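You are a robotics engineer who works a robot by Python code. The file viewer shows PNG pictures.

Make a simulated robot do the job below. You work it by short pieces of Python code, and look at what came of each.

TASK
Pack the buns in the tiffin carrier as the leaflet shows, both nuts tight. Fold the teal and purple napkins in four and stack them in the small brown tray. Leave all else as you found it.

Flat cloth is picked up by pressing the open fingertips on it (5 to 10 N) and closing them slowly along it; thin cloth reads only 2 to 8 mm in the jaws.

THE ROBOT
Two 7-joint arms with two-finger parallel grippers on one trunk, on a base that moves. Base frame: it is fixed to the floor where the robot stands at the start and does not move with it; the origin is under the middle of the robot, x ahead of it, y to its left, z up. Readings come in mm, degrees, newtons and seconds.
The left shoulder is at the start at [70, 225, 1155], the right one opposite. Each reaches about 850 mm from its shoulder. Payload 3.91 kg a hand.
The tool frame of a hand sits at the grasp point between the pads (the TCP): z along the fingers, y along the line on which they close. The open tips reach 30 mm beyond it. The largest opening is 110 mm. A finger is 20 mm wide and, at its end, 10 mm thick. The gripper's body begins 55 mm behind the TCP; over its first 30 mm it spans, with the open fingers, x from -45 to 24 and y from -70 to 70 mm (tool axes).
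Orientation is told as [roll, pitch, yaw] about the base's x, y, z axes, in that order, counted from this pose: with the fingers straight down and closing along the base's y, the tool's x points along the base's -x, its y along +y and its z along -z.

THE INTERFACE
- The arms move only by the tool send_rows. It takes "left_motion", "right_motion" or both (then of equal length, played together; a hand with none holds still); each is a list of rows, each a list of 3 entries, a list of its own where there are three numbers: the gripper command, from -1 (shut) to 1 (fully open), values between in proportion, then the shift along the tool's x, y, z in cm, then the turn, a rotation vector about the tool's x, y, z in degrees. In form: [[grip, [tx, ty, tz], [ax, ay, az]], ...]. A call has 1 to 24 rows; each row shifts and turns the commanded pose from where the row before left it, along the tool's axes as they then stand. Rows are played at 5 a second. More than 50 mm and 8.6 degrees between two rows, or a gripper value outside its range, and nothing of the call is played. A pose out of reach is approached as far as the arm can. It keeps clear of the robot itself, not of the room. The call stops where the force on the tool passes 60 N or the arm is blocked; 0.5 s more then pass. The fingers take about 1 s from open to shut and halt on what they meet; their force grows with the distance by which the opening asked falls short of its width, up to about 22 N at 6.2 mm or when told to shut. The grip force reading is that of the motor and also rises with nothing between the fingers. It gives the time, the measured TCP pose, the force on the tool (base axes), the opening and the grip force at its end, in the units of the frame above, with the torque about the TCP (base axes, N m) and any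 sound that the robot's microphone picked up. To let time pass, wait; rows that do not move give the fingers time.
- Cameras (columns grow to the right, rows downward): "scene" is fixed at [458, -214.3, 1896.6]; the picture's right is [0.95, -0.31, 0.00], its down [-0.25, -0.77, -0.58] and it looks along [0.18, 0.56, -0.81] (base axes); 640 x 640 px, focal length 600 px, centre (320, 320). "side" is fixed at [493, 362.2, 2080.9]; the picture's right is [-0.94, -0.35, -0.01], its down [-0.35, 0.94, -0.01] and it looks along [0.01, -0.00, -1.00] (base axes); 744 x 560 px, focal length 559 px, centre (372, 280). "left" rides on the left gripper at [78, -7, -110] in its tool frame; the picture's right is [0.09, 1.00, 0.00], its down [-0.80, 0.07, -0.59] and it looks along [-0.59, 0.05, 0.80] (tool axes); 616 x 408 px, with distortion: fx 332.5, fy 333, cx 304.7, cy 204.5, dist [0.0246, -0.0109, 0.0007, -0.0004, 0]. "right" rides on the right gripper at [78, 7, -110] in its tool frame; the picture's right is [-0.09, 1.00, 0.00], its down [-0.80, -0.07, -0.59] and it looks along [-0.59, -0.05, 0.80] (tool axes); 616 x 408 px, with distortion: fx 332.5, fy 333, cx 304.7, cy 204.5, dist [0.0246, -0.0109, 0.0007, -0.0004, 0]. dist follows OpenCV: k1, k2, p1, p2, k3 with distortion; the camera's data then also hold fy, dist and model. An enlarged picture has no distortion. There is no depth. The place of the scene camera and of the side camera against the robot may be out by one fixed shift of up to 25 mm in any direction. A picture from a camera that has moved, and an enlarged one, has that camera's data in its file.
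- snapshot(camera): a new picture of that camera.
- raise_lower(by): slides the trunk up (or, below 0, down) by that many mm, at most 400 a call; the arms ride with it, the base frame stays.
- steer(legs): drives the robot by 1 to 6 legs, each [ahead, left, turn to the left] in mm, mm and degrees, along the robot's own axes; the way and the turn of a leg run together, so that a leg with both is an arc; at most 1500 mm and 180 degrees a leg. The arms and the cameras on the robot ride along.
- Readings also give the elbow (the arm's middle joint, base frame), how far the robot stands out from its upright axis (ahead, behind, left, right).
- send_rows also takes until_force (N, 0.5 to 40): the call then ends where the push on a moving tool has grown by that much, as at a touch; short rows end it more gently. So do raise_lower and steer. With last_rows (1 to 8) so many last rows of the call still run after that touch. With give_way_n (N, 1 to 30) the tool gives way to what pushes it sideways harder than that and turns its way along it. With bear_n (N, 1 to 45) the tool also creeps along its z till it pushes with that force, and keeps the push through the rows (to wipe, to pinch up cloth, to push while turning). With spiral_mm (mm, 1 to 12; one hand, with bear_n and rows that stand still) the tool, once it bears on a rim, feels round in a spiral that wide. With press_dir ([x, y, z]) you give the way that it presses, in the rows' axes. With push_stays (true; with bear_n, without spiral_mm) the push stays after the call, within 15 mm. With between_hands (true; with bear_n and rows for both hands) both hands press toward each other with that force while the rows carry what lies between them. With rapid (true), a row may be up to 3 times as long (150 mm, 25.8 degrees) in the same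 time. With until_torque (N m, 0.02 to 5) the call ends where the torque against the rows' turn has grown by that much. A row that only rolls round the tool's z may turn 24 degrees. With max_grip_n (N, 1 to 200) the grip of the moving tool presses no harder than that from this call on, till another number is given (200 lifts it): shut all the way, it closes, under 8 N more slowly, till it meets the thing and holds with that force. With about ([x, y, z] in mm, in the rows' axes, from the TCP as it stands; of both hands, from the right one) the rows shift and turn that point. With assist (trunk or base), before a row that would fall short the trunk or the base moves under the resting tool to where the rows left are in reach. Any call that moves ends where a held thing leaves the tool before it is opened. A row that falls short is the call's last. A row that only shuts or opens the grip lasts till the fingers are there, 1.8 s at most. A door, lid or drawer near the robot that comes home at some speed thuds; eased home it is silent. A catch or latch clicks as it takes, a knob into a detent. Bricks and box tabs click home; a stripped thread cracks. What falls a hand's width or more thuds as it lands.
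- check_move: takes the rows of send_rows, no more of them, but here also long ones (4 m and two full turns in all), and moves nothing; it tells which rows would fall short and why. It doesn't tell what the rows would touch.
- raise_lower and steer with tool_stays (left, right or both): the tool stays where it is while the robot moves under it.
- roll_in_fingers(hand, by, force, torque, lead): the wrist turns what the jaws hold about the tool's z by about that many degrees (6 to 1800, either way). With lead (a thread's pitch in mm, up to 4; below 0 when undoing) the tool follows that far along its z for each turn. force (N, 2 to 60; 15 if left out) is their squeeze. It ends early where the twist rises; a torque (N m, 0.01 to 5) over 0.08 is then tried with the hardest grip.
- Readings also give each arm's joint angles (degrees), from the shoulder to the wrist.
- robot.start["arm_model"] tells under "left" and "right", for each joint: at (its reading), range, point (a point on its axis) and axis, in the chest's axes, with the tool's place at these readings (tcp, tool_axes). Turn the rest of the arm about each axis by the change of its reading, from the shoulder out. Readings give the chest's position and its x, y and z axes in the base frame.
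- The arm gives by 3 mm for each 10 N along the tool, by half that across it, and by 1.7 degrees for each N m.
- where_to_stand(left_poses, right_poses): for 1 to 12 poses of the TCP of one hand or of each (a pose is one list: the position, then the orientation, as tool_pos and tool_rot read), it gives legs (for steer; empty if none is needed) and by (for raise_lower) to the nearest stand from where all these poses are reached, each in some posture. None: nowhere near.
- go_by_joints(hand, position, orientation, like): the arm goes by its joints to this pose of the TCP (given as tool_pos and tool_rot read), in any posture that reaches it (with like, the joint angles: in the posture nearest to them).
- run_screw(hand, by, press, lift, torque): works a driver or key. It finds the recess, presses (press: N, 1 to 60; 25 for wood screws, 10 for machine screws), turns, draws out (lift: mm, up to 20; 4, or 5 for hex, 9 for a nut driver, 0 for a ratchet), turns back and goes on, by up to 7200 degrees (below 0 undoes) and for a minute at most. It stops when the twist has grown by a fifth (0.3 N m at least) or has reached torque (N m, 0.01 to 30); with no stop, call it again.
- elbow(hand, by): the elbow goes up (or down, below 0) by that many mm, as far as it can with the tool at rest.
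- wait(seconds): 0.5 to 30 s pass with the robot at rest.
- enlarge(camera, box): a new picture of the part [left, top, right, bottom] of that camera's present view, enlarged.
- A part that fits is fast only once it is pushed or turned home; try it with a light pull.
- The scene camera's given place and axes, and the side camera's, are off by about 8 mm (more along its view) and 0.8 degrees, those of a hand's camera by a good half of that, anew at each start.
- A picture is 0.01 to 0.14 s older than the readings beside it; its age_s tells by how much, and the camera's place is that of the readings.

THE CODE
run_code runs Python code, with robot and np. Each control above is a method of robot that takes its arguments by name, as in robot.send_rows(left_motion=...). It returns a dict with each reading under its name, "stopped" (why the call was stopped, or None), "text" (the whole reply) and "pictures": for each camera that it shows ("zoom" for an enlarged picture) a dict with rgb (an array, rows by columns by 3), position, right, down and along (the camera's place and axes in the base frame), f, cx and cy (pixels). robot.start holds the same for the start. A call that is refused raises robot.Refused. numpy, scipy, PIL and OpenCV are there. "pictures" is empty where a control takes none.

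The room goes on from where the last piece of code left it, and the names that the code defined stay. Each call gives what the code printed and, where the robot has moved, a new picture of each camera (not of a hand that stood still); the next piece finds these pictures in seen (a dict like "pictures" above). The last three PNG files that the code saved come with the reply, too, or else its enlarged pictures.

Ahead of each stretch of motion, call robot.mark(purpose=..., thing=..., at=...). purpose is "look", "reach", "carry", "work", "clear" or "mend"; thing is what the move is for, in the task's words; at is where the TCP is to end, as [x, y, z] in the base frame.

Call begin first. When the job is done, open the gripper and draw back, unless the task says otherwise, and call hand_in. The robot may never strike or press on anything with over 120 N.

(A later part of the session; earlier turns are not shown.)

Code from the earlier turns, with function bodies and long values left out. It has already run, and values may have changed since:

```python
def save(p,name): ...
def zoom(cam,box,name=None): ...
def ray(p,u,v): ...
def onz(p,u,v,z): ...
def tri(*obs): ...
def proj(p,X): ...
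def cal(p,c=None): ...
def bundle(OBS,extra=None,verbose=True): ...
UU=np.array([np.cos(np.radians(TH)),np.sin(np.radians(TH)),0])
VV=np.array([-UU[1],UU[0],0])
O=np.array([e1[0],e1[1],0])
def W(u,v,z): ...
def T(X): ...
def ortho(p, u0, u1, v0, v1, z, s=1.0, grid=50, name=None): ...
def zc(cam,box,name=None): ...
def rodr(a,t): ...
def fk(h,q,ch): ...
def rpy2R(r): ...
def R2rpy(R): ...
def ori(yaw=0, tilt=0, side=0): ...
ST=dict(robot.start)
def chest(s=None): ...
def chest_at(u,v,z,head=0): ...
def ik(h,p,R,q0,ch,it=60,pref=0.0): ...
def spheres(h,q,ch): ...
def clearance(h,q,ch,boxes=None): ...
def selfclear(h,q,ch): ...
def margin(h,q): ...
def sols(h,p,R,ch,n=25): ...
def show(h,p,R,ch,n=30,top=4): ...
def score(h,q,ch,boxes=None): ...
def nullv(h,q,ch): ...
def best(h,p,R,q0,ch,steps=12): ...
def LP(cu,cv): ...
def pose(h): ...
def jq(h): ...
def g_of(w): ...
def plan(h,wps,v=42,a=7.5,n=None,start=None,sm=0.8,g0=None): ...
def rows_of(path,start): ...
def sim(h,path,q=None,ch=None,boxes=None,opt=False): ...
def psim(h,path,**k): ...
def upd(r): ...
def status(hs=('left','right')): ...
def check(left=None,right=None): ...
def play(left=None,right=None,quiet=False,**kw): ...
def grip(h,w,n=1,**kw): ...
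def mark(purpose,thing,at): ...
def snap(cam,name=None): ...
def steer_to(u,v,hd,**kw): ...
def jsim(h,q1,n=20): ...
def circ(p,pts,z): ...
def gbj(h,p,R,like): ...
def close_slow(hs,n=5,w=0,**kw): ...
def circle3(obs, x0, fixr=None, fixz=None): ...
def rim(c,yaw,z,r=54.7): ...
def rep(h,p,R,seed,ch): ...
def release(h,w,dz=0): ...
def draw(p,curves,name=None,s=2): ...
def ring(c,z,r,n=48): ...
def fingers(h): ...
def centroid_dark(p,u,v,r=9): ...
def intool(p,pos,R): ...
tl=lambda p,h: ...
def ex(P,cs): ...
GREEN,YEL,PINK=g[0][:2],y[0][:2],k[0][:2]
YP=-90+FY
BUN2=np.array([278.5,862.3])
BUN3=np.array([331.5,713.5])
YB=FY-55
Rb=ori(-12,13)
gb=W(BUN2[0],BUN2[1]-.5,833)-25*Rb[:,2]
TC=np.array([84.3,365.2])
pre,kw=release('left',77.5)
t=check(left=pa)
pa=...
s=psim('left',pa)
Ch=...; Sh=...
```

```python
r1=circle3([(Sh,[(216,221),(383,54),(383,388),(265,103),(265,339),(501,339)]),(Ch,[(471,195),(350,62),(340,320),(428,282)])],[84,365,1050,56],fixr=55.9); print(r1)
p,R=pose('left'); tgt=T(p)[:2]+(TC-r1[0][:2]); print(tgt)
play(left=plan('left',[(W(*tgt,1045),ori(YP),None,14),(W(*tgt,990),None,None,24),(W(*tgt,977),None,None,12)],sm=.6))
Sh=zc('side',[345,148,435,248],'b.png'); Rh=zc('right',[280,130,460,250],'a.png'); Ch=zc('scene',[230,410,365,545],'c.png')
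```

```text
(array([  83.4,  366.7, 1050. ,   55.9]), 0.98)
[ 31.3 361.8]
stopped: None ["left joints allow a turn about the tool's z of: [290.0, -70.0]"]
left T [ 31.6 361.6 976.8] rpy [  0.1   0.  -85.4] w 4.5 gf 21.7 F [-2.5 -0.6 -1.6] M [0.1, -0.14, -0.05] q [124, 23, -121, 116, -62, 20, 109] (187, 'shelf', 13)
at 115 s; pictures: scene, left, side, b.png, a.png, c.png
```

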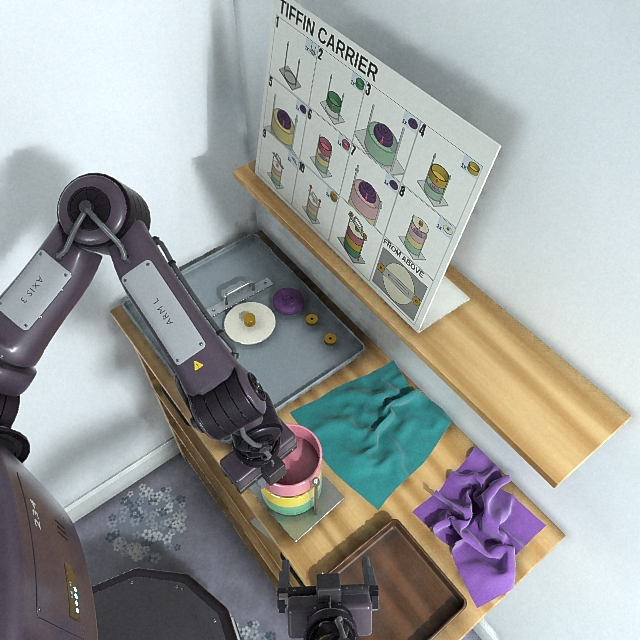

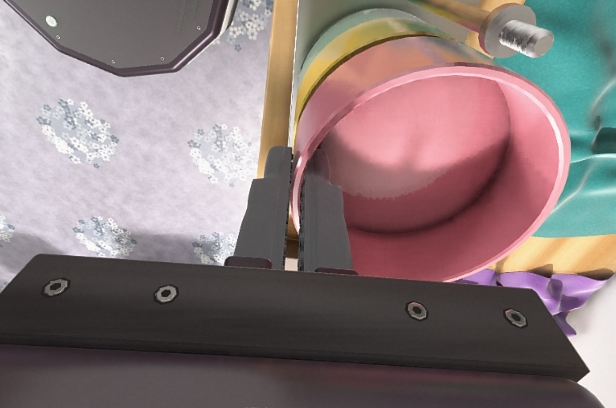

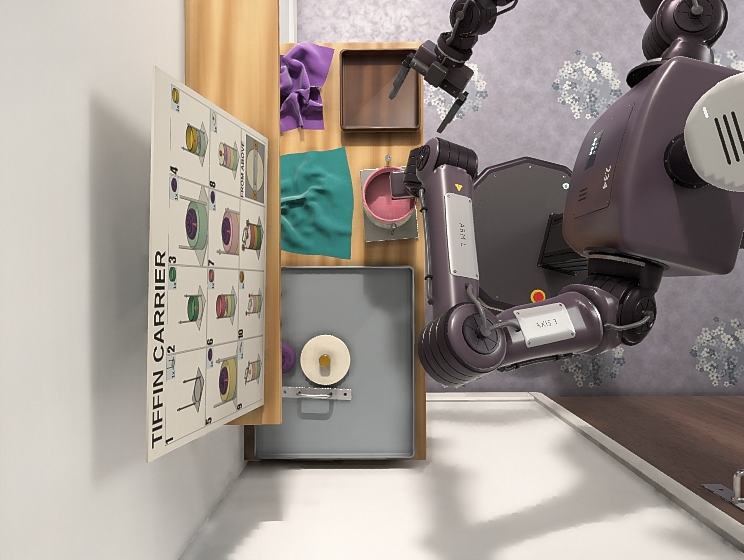

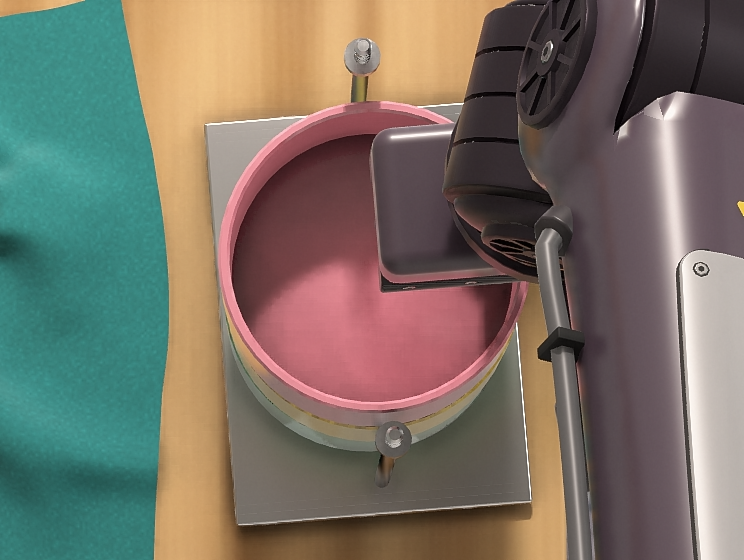

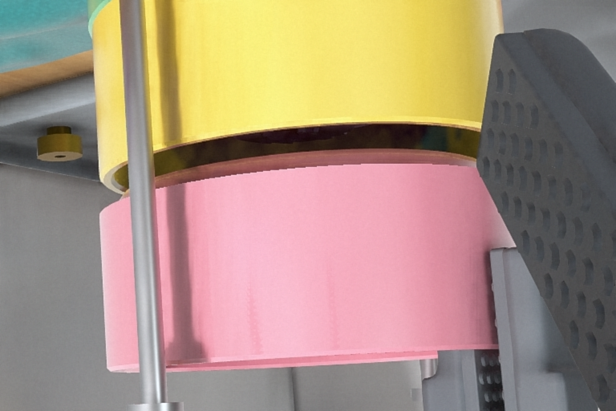

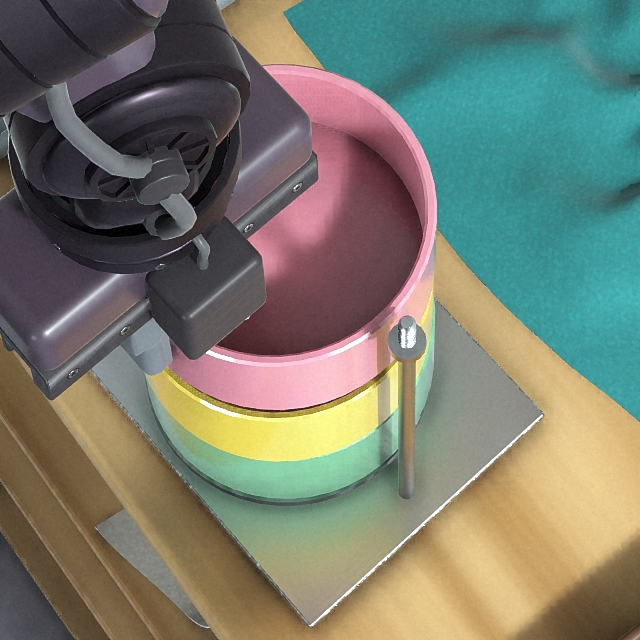

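```python
r1=circle3([(Sh,[(219,256),(374,101),(374,411),(264,146),(264,366),(484,366)]),(Ch,[(437,220),(290,64),(285,366),(370,339)])],[84,365,969,56],fixr=55.9); print(r1)
d=np.array([84.1,365.3])-r1[0][:2]; print(d)
p,R=pose('left'); tgt=T(p)[:2]+np.clip(d,-1.5,1.5)*0.8
r=play(left=plan('left',[(W(*tgt,974),ori(YP),None,3),(W(*tgt,962),None,None,3)],sm=.2),until_force=9)
Rh=zc('right',[280,130,460,250],'a.png')
pre,kw=release('left',24,-0.5)
for y,tl_ in [(-25,22),(-15,25),(-35,25)]:
    Rb=ori(y,tl_); gb=W(*BUN3,833.5)-24*Rb[:,2]
    pa=pre+plan('left',[(W(31,362,1020),),(W(40,480,1020),ori(-68),g_of(30)),(W(140,680,925),ori(y-8,tl_-5),g_of(88)),(gb+W(-95,95*np.tan(np.radians(-y))*0.6,36)-O,Rb),(gb-20*Rb[:,2]+14*Rb[:,0],Rb,None,25)],**kw)
    pb=plan('left',[(gb,)],start=pa[-1][:2],g0=pa[-1][2],v=14,sm=.5)
    s=psim('left',pa+pb); print([clearance('left',q,chest())[0] for q in s['qs'][-12:]],T(gb))
```

```text
(array([ 84.7, 365.1, 968.6,  55.9]), 0.93)
[-0.6  0.2]
stopped: stopped in row 6 (left hand): the force on the tool changed by as much as was asked; the commanded pose now lies on the row's line, as far along as the tool got ["left joints allow a turn about the tool's z of: [290.0, -70.0]", "stopped in row 6 (left hand): the force on the tool changed by as much as was asked; the commanded pose now lies on the row's line, as far along as the tool got"]
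left T [ 31.2 362.  966.7] rpy [  0.2  -0.1 -85.4] w 4.5 gf 22.1 F [ 2.   0.2 -0.7] M [-0.08, 0.31, -0.15] q [122, 23, -122, 116, -61, 18, 108] (188, 'shelf', 13)
left 24 {'q': [103, 55, -142, 64, -31, 21, 102], 'clear': (36, 'lwall', 3, 12), 'margin': 0, 'err': np.float64(0.4)}
[36, 38, 46, 59, 59, 45, 38, 36, 36, 36, 38, 39] [323.4 717.3 855.8]
left 25 {'q': [105, 57, -143, 70, -29, 13, 113], 'clear': (32, 'lwall', 3, 13), 'margin': 0, 'err': np.float64(0.5)}
[32, 34, 41, 54, 70, 60, 52, 50, 50, 49, 49, 49] [321.7 716.1 855.3]
left 25 {'q': [102, 57, -142, 63, -27, 25, 92], 'clear': (32, 'lwall', 3, 12), 'margin': 0, 'err': np.float64(0.3)}
[32, 36, 44, 57, 70, 56, 48, 46, 45, 45, 46, 47] [323.2 719.3 855.3]
at 117 s; pictures: scene, left, side, a.png
```

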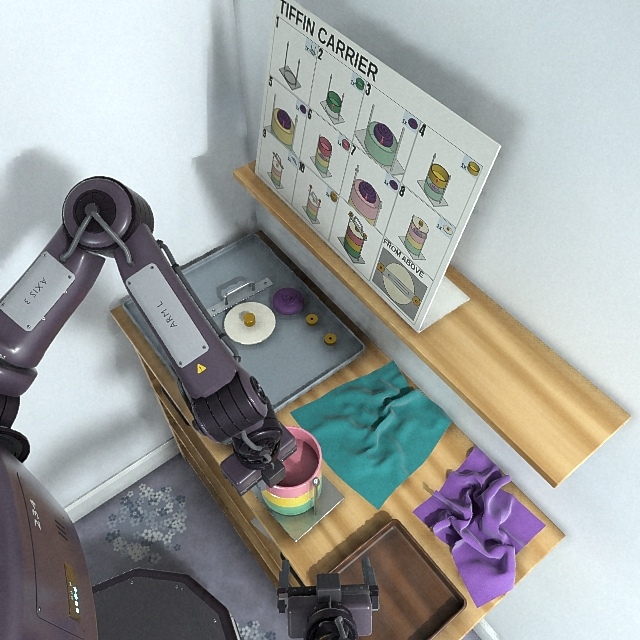

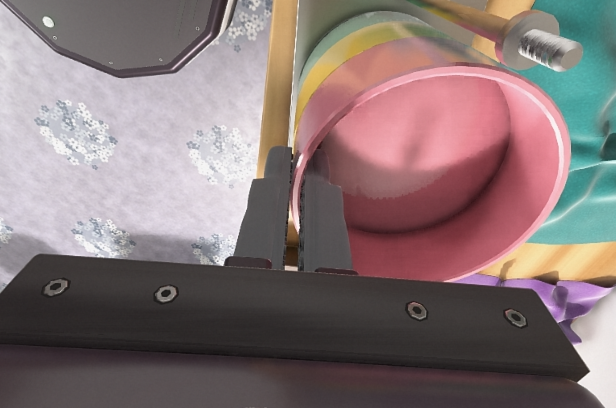

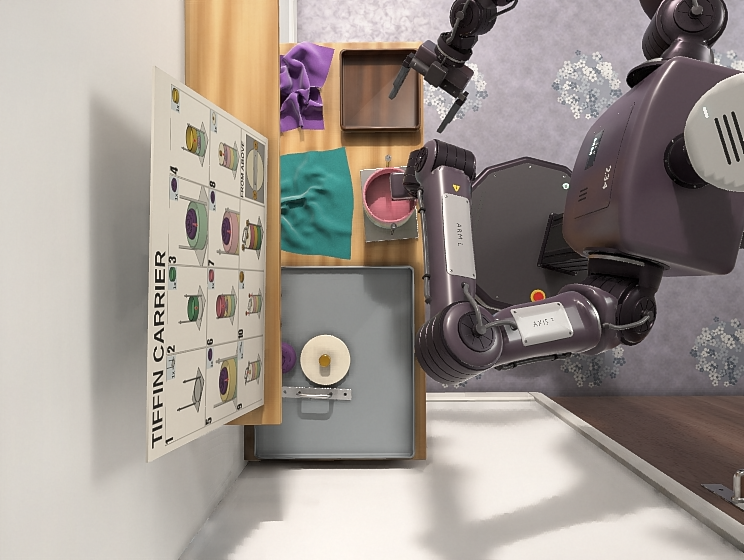

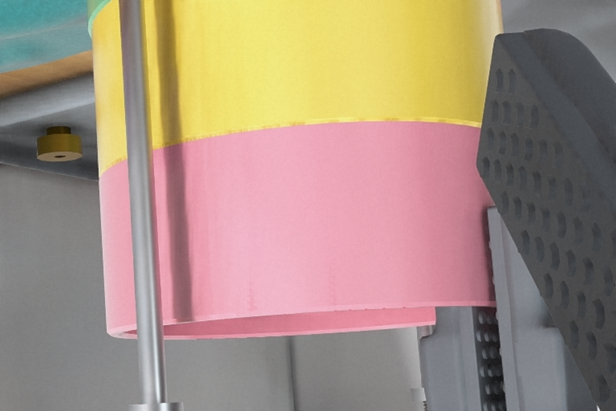

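```python
Rb=ori(-15,22); gb=W(*BUN3,833.5)-24*Rb[:,2]
pa=pre+plan('left',[(W(31,362,1020),),(W(40,480,1020),ori(-66),g_of(30)),(W(135,670,930),ori(-25,16),g_of(88)),(W(232,728,893),Rb),(gb-22*Rb[:,2]+14*Rb[:,0],Rb,None,25)],**kw)
s=psim('left',pa); t=check(left=pa)
if s['clear'][0]>15 and 'every' in t:
    mark('reach','third bun',gb); play(left=pa)
    Lb=snap('left'); draw(Lb,[ring(BUN3,832,35.7),fingers('left')],'a.png')
```

```text
left 20 {'q': [110, 59, -144, 74, -35, 13, 111], 'clear': (36, 'shelf', 10, 19), 'margin': 0, 'err': np.float64(0.3)}
every row is in reach
stopped: None ["left joints allow a turn about the tool's z of: [280.0, -80.0]"]
left T [302.7 720.1 867.9] rpy [ -0.1 -21.8 -15.1] w 87.2 gf 0.0 F [-3.3  4.1  1.6] M [-0.78, -0.06, -0.42] q [100, 64, -125, 74, -44, 7, 103] (35, 'shelf', 10)
at 122 s; pictures: scene, left, side, a.png
```

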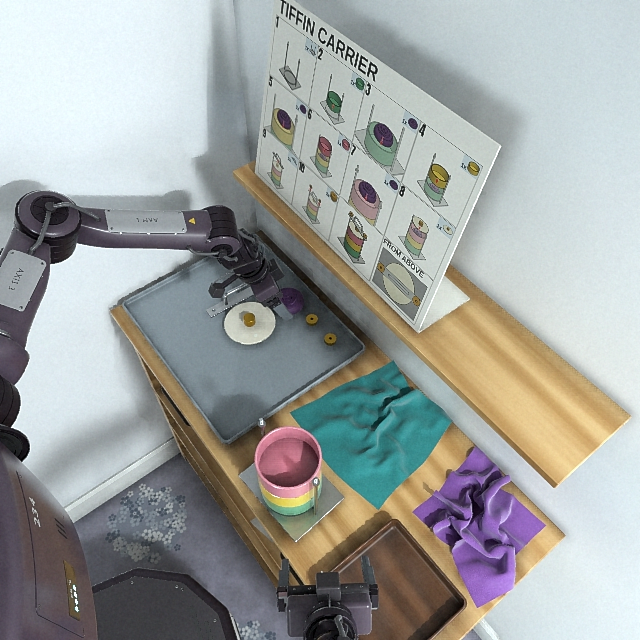

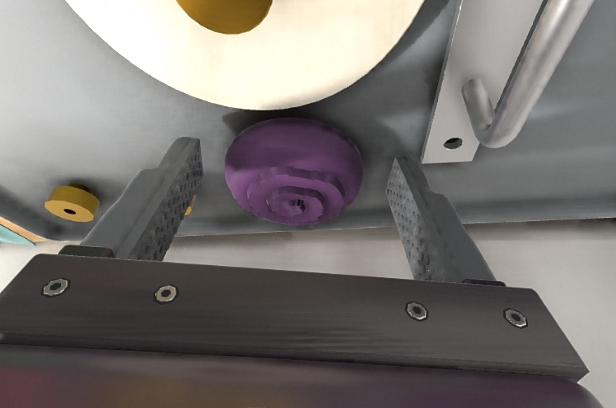

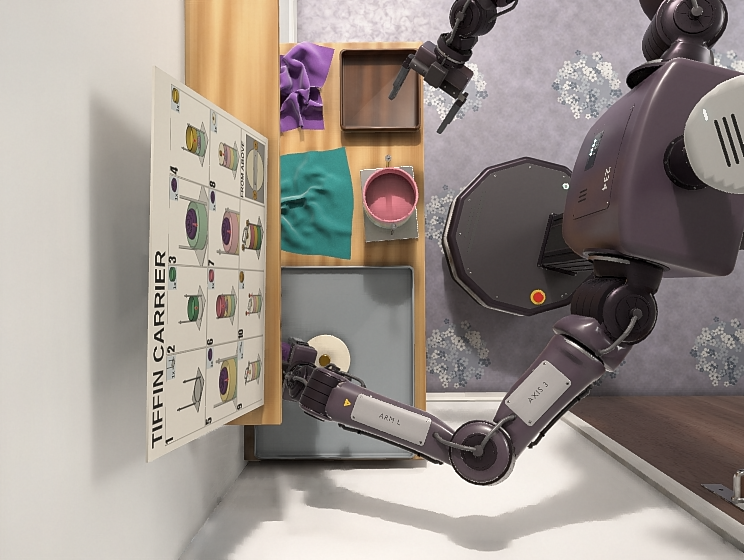

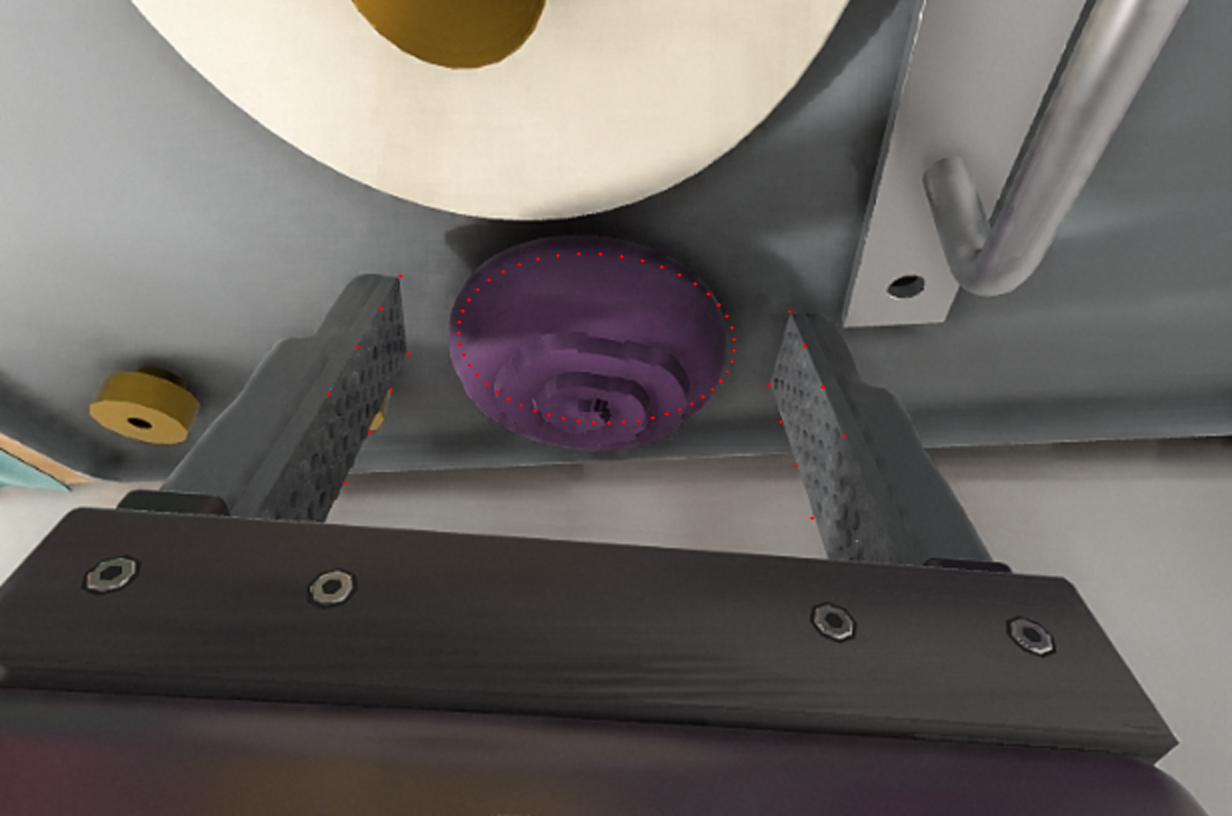

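```python
Lb3=Lb; Z1=zc('left',[400,60,540,175]); Z2=zc('left',[30,170,120,235])
BUN3=np.array([330.3,711.6]); gb=W(*BUN3,834.2)-24*Rb[:,2]
play(left=plan('left',[(gb,Rb,g_of(86))],v=12,sm=.5)); grip('left',0,1,max_grip_n=8)
Rp=ori(YB,10); over=lambda z:W(*TC,z-24)-24*Rp[:,2]
pa=plan('left',[(W(316,715,872),None,None,16),(W(285,712,891),None,None,22),(W(205,690,905),None,None,32),(W(130,620,985),ori(-30,16)),(W(100,520,1058),ori(-45,10)),(over(1060)+5*VV,Rp),(over(1030),None,None,28),(over(1004),None,None,22)])
s=psim('left',pa)
if s['clear'][0]>12 and 66<ST['left_width']<74:
    mark('carry','third bun',over(965)); play(left=pa)
    Lb=snap('left'); draw(Lb,[ring(TC,959,56),ring(TC,959,52.5),fingers('left')],'a.png'); zc('right',[270,150,470,280],'b.png'); save(Z1,'c.png')
```

```text
stopped: None ["left joints allow a turn about the tool's z of: [280.0, -80.0]"]
left T [321.5 713.6 856.7] rpy [ -0.  -22.2 -15.2] w 86.2 gf 0.1 F [-5.7  4.1  0.1] M [-0.75, -0.68, -0.33] q [96, 60, -124, 68, -42, 9, 104] (36, 'shelf', 10)
left width 70.6 gf 6.9 None
left 20 {'q': [114, 36, -108, 113, -71, 10, 132], 'clear': (28, 'shelf', 10, 2), 'margin': 2, 'err': np.float64(0.4)}
stopped: None ["left joints allow a turn about the tool's z of: [320.0, -40.0]"]
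left T [  81.1  368.  1003.2] rpy [  0.3  -9.8 -50.3] w 70.4 gf 5.9 F [-0.2  1.7 -0.5] M [-0.29, -0.18, -0.07] q [120, 34, -115, 115, -66, 12, 134] (145, 'shelf', 16)
at 131 s; pictures: scene, left, side, a.png, b.png, c.png
```

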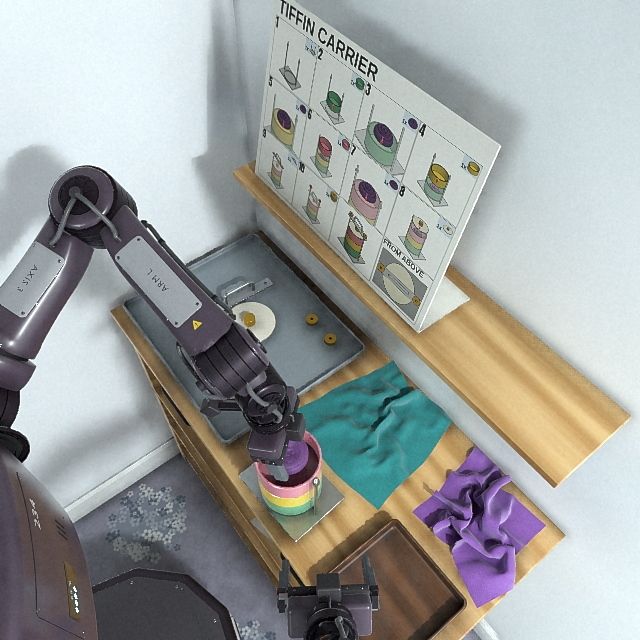

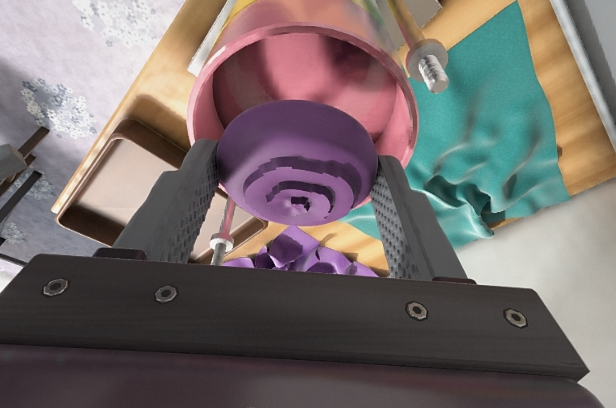

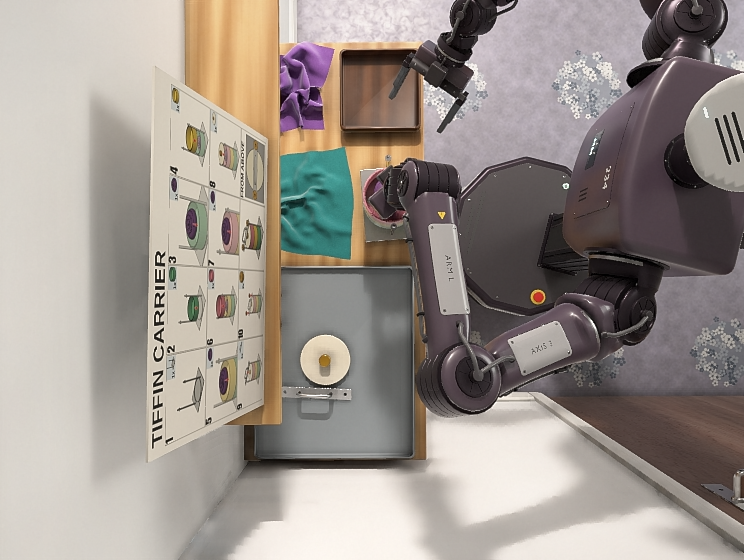

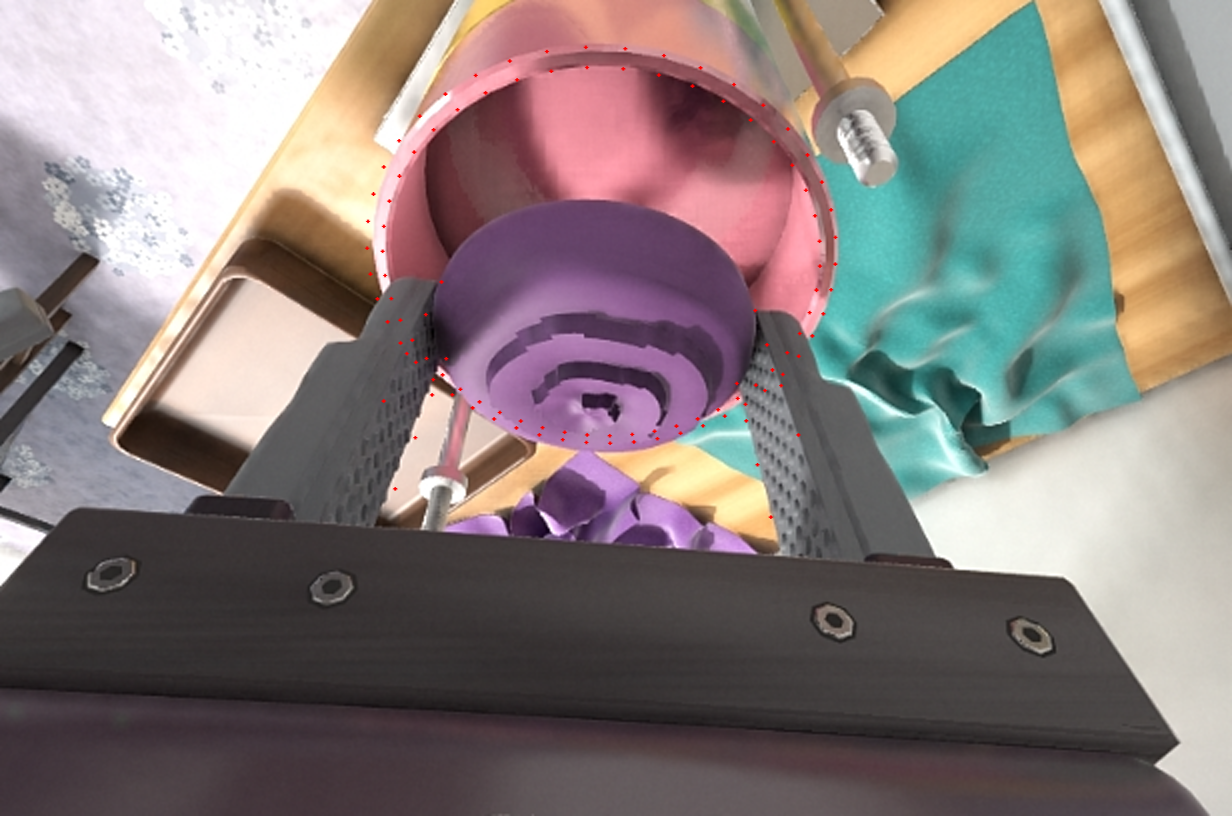

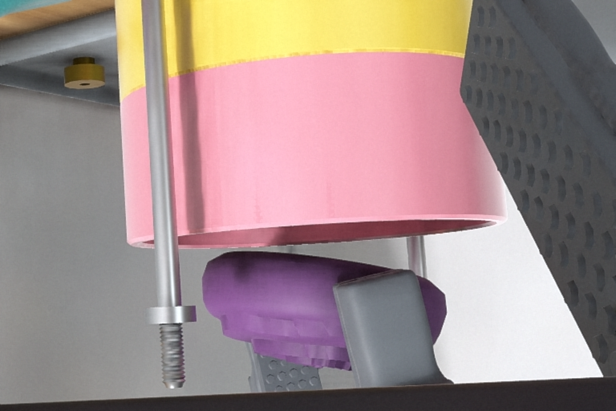

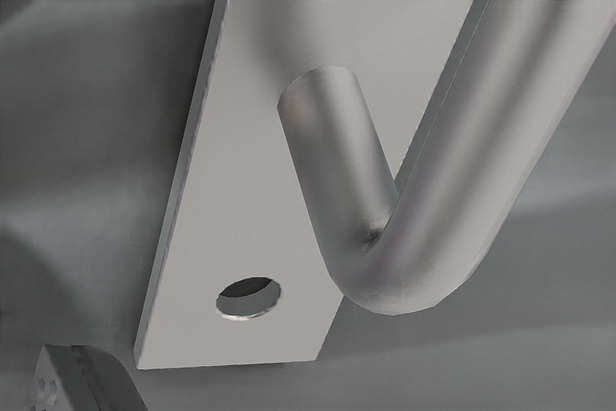

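```python
play(left=plan('left',[(over(965.5)+0.6*Rp[:,1],Rp)],v=14,sm=.5))
LID=np.array([228.6,716.3]); Rk=ori(-20,16); gk=W(*LID,837.5)-30*Rk[:,2]
pre,kw=release('left',77.5)
pa=pre+plan('left',[(over(1005),None,None,22),(over(1042),),(W(100,500,1040),ori(-42,12),g_of(60)),(W(165,690,935),Rk,g_of(42)),(gk-34*Rk[:,2]+5*Rk[:,0],Rk,None,25)],**kw)
s=psim('left',pa); t=check(left=pa)
if s['clear'][0]>15 and 'every' in t:
    mark('reach','lid',gk); play(left=pa,max_grip_n=200)
    Lb=snap('left'); draw(Lb,[ring(LID,848,9.5,16),ring(LID,831.5,56),fingers('left')],'a.png'); Sh=zc('side',[345,148,435,248],'b.png')
```

```text
stopped: None ["left joints allow a turn about the tool's z of: [310.0, -40.0]"]
left T [ 82.4 369.4 964.8] rpy [ -0.1 -10.3 -50.7] w 70.4 gf 6.2 F [-2.2  2.5 -0.6] M [-0.36, -0.24, -0.05] q [115, 34, -117, 114, -63, 7, 133] (158, 'shelf', 10)
left 17 {'q': [118, 78, -134, 93, -57, 3, 99], 'clear': (44, 'lwall', 3, 12), 'margin': 9, 'err': np.float64(0.4)}
every row is in reach
stopped: None ["left joints allow a turn about the tool's z of: [270.0, -70.0]"]
left T [205.8 723.9 897.3] rpy [ -0.1 -15.9 -19.9] w 42.6 gf 0.0 F [-4.3  4.7  0.8] M [-0.77, -0.48, -0.25] q [112, 80, -126, 94, -59, 0, 98] (50, 'lwall', 3)
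at 138 s; pictures: scene, left, side, a.png, b.png
```

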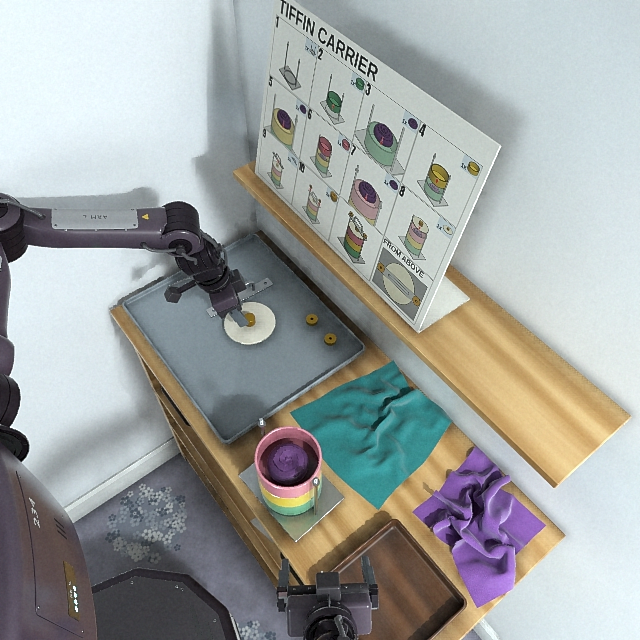

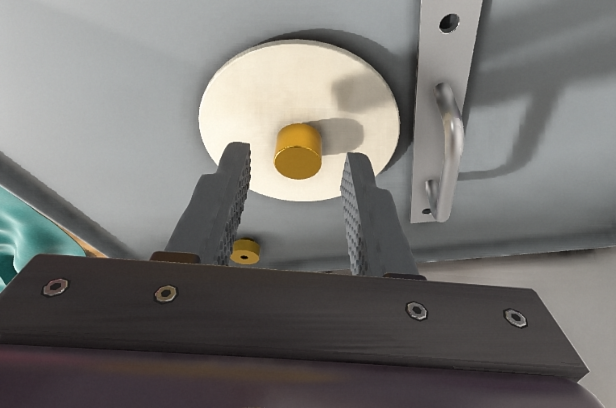

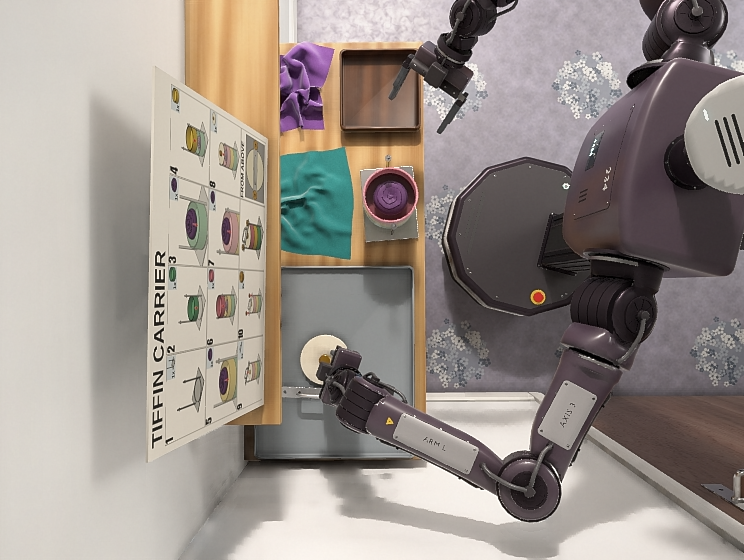

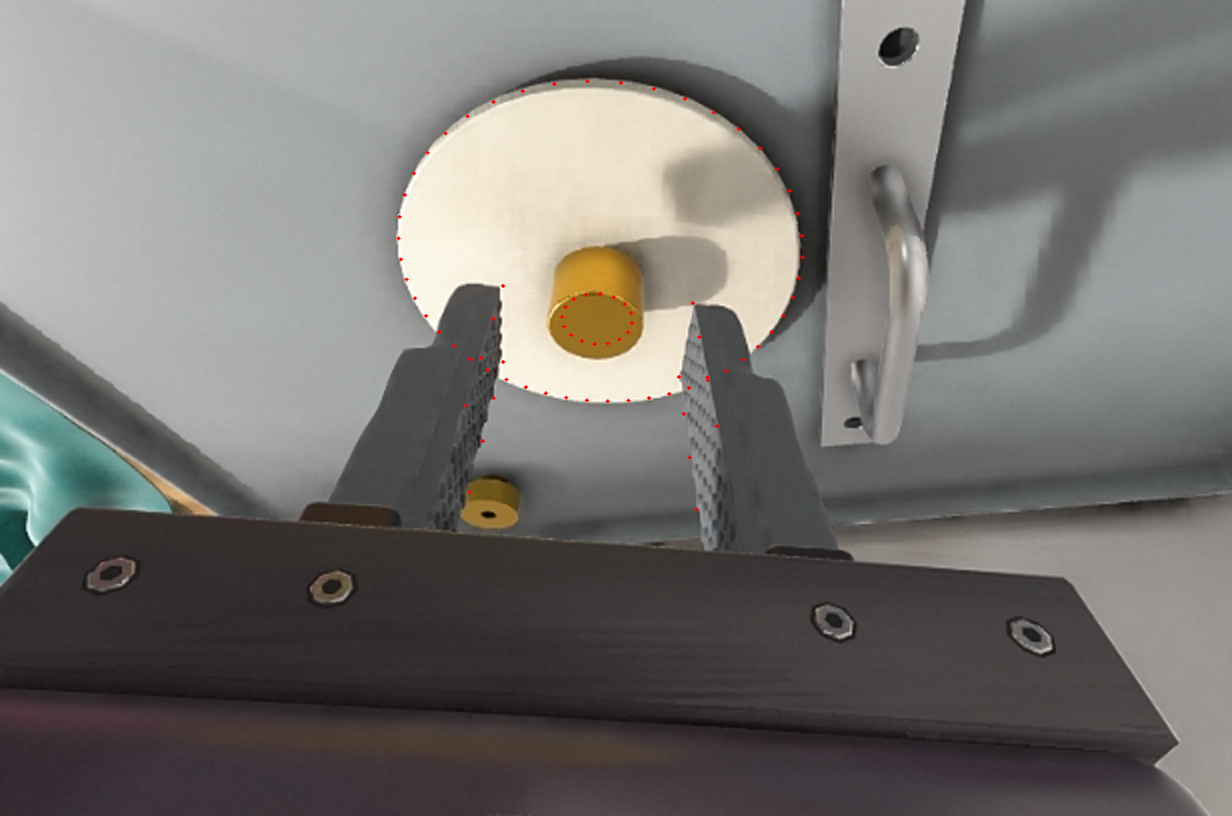

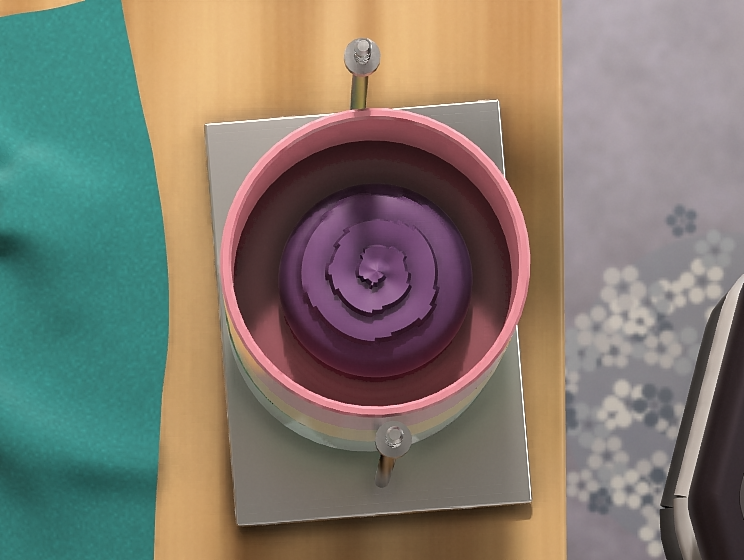

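```python
print('pink seated',circle3([(Sh,[(220,262),(530,262),(375,108),(375,417),(265,153),(485,153),(265,372),(485,372)])],[84,365,959,56],fixz=959))
Llid=Lb; LID=np.array([228.9,716.0]); gk=W(*LID,837)-30*Rk[:,2]
play(left=plan('left',[(gk,Rk)],v=14,sm=.5)); close_slow(['left'],2)
p,R=pose('left'); lid_in=R.T@(W(*LID,830.5)-p); print(lid_in)
Rp=ori(-55,16); over=lambda z:W(*TC,z)-Rp@lid_in
pa=plan('left',[(p+[0,0,28]-8*UU,None,None,20),(W(150,650,965),ori(-32,16)),(W(95,530,1055),ori(-48,16)),(over(1022)+6*VV,Rp),(over(1010),None,None,15)])
s=psim('left',pa)
if s['clear'][0]>12 and 19<ST['left_width']<27:
    mark('carry','lid',over(962)); play(left=pa)
    Lb=snap('left'); draw(Lb,[ring(TC,959,56),ring(TC,1010,56)],'a.png'); Sh=zc('side',[345,148,435,248],'b.png'); Ch=zc('scene',[215,390,365,540],'c.png')
```

```text
pink seated (array([ 84.4, 366.1, 959. ,  55.9]), 0.24)
stopped: None ["left joints allow a turn about the tool's z of: [270.0, -70.0]"]
left T [221.7 719.1 866.2] rpy [ -0.1 -15.9 -19.8] w 42.6 gf 0.0 F [-4.9  4.8  0.8] M [-0.75, -0.53, -0.24] q [106, 75, -127, 89, -53, 2, 99] (63, 'lwall', 3)
None
left T [221.2 719.  866. ] rpy [  0.4 -16.  -20. ] w 25.0 gf 21.6 F [-3.6  2.3 -0.6] M [-0.46, -0.4, -0.13] q [106, 75, -127, 90, -53, 1, 99] (63, 'lwall', 3)
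[ 1.9 -0.5 36.4]
left 15 {'q': [120, 41, -108, 118, -69, 12, 128], 'clear': (44, 'lwall', 3, 4), 'margin': 5, 'err': np.float64(0.3)}
stopped: None ["left joints allow a turn about the tool's z of: [310.0, -40.0]"]
left T [  80.2  372.7 1047.6] rpy [  0.  -16.3 -54.7] w 25.0 gf 21.8 F [-1.   1.2 -1.3] M [-0.25, -0.1, -0.16] q [122, 42, -108, 119, -68, 12, 129] (130, 'shelf', 16)
at 144 s; pictures: scene, left, side, a.png, b.png, c.png
```

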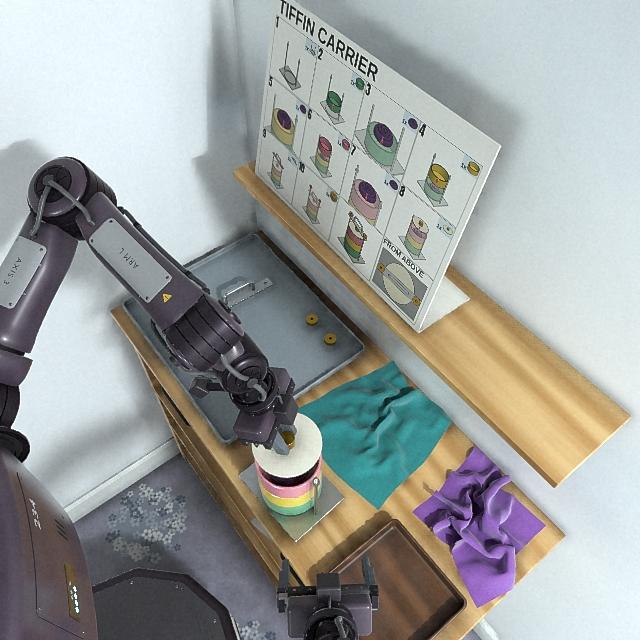

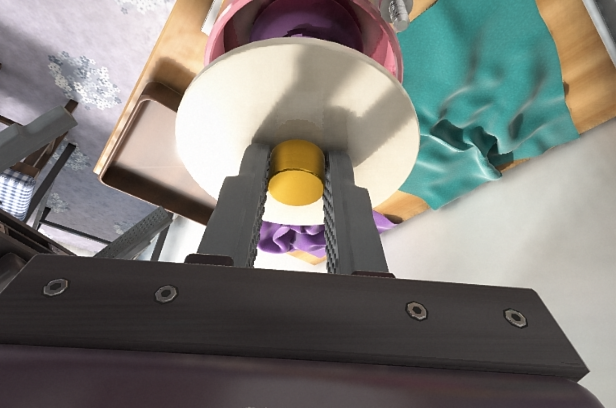

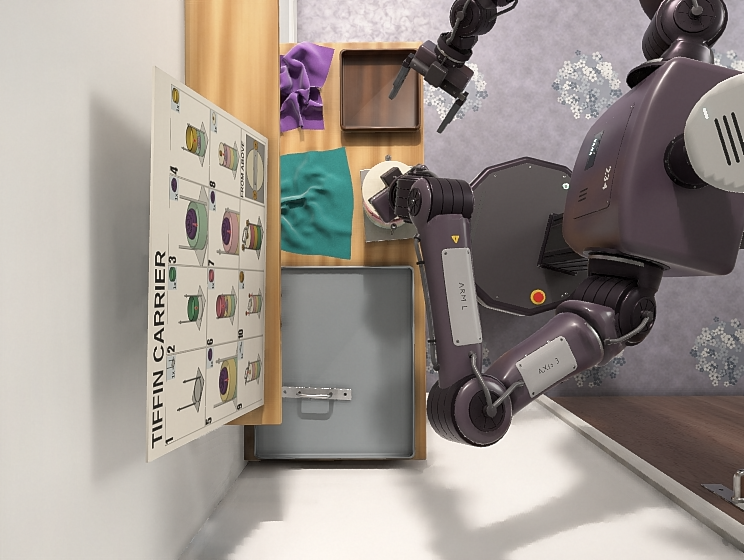

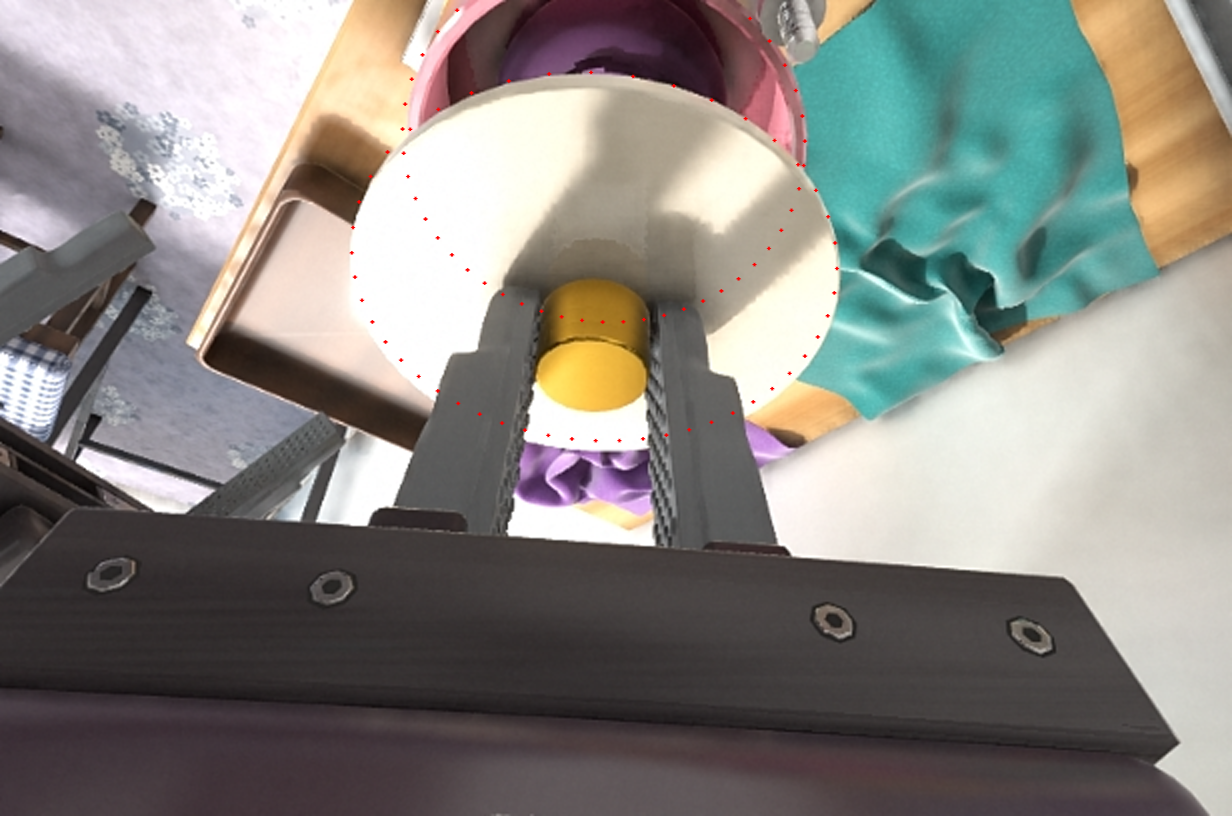

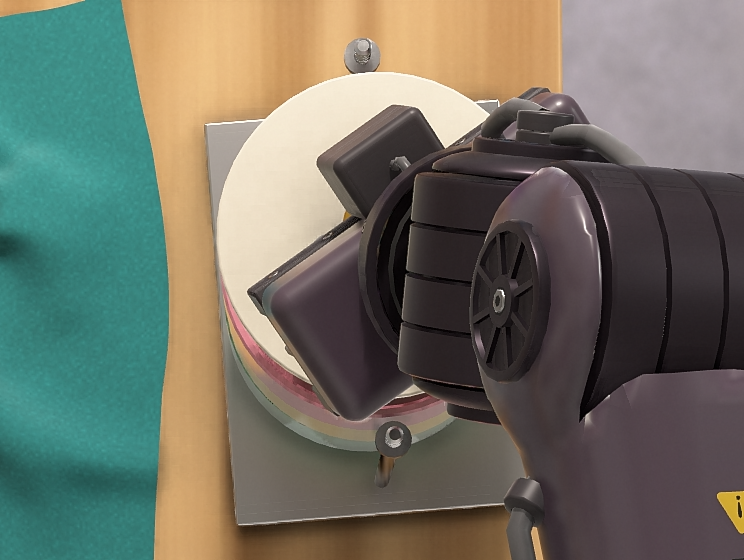

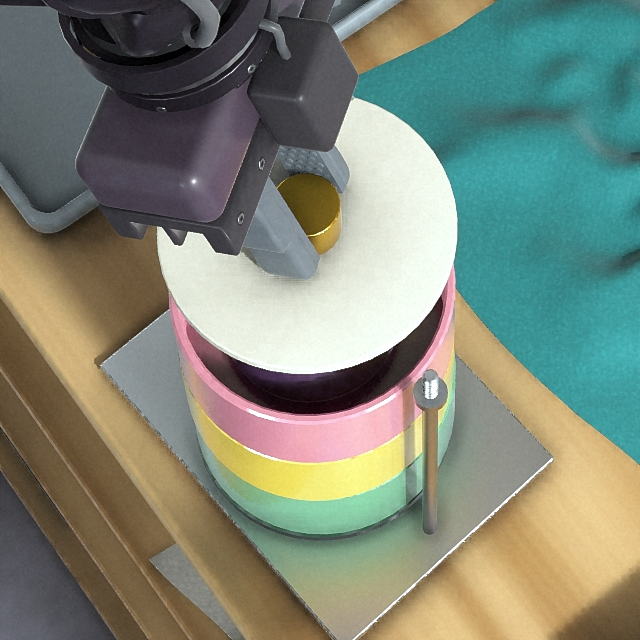

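```python
r1=circle3([(Sh,[(217,233),(378,71),(264,118),(264,347),(470,100)]),(Ch,[(157,235),(458,235),(308,371),(410,125)])],[84,365,1011,56],fixr=55.9); print(r1)
PC=np.array([84.4,365.9])
p,R=pose('left'); tgt=T(p)[:2]+(PC-r1[0][:2]); dz=T(p)[2]-r1[0][2]; print(tgt,dz)
play(left=plan('left',[(W(*tgt,1036),Rp,None,12),(W(*tgt,1009),None,None,12)],sm=.5))
Sh=zc('side',[345,148,435,248],'b.png'); Rh=zc('right',[290,200,450,280],'a.png'); Ch=zc('scene',[215,390,365,540],'c.png')
```

```text
(array([  84.1,  365.1, 1015. ,   55.9]), 0.82)
[ 80.5 373.5] 32.63619909050067
stopped: None ["left joints allow a turn about the tool's z of: [310.0, -40.0]"]
left T [  81.   373.7 1008.4] rpy [ -0.1 -16.1 -55.1] w 25.0 gf 21.7 F [-1.3  2.3 -0.7] M [-0.35, -0.12, -0.09] q [117, 42, -110, 120, -65, 7, 128] (145, 'shelf', 16)
at 145 s; pictures: scene, left, side, b.png, a.png, c.png
```

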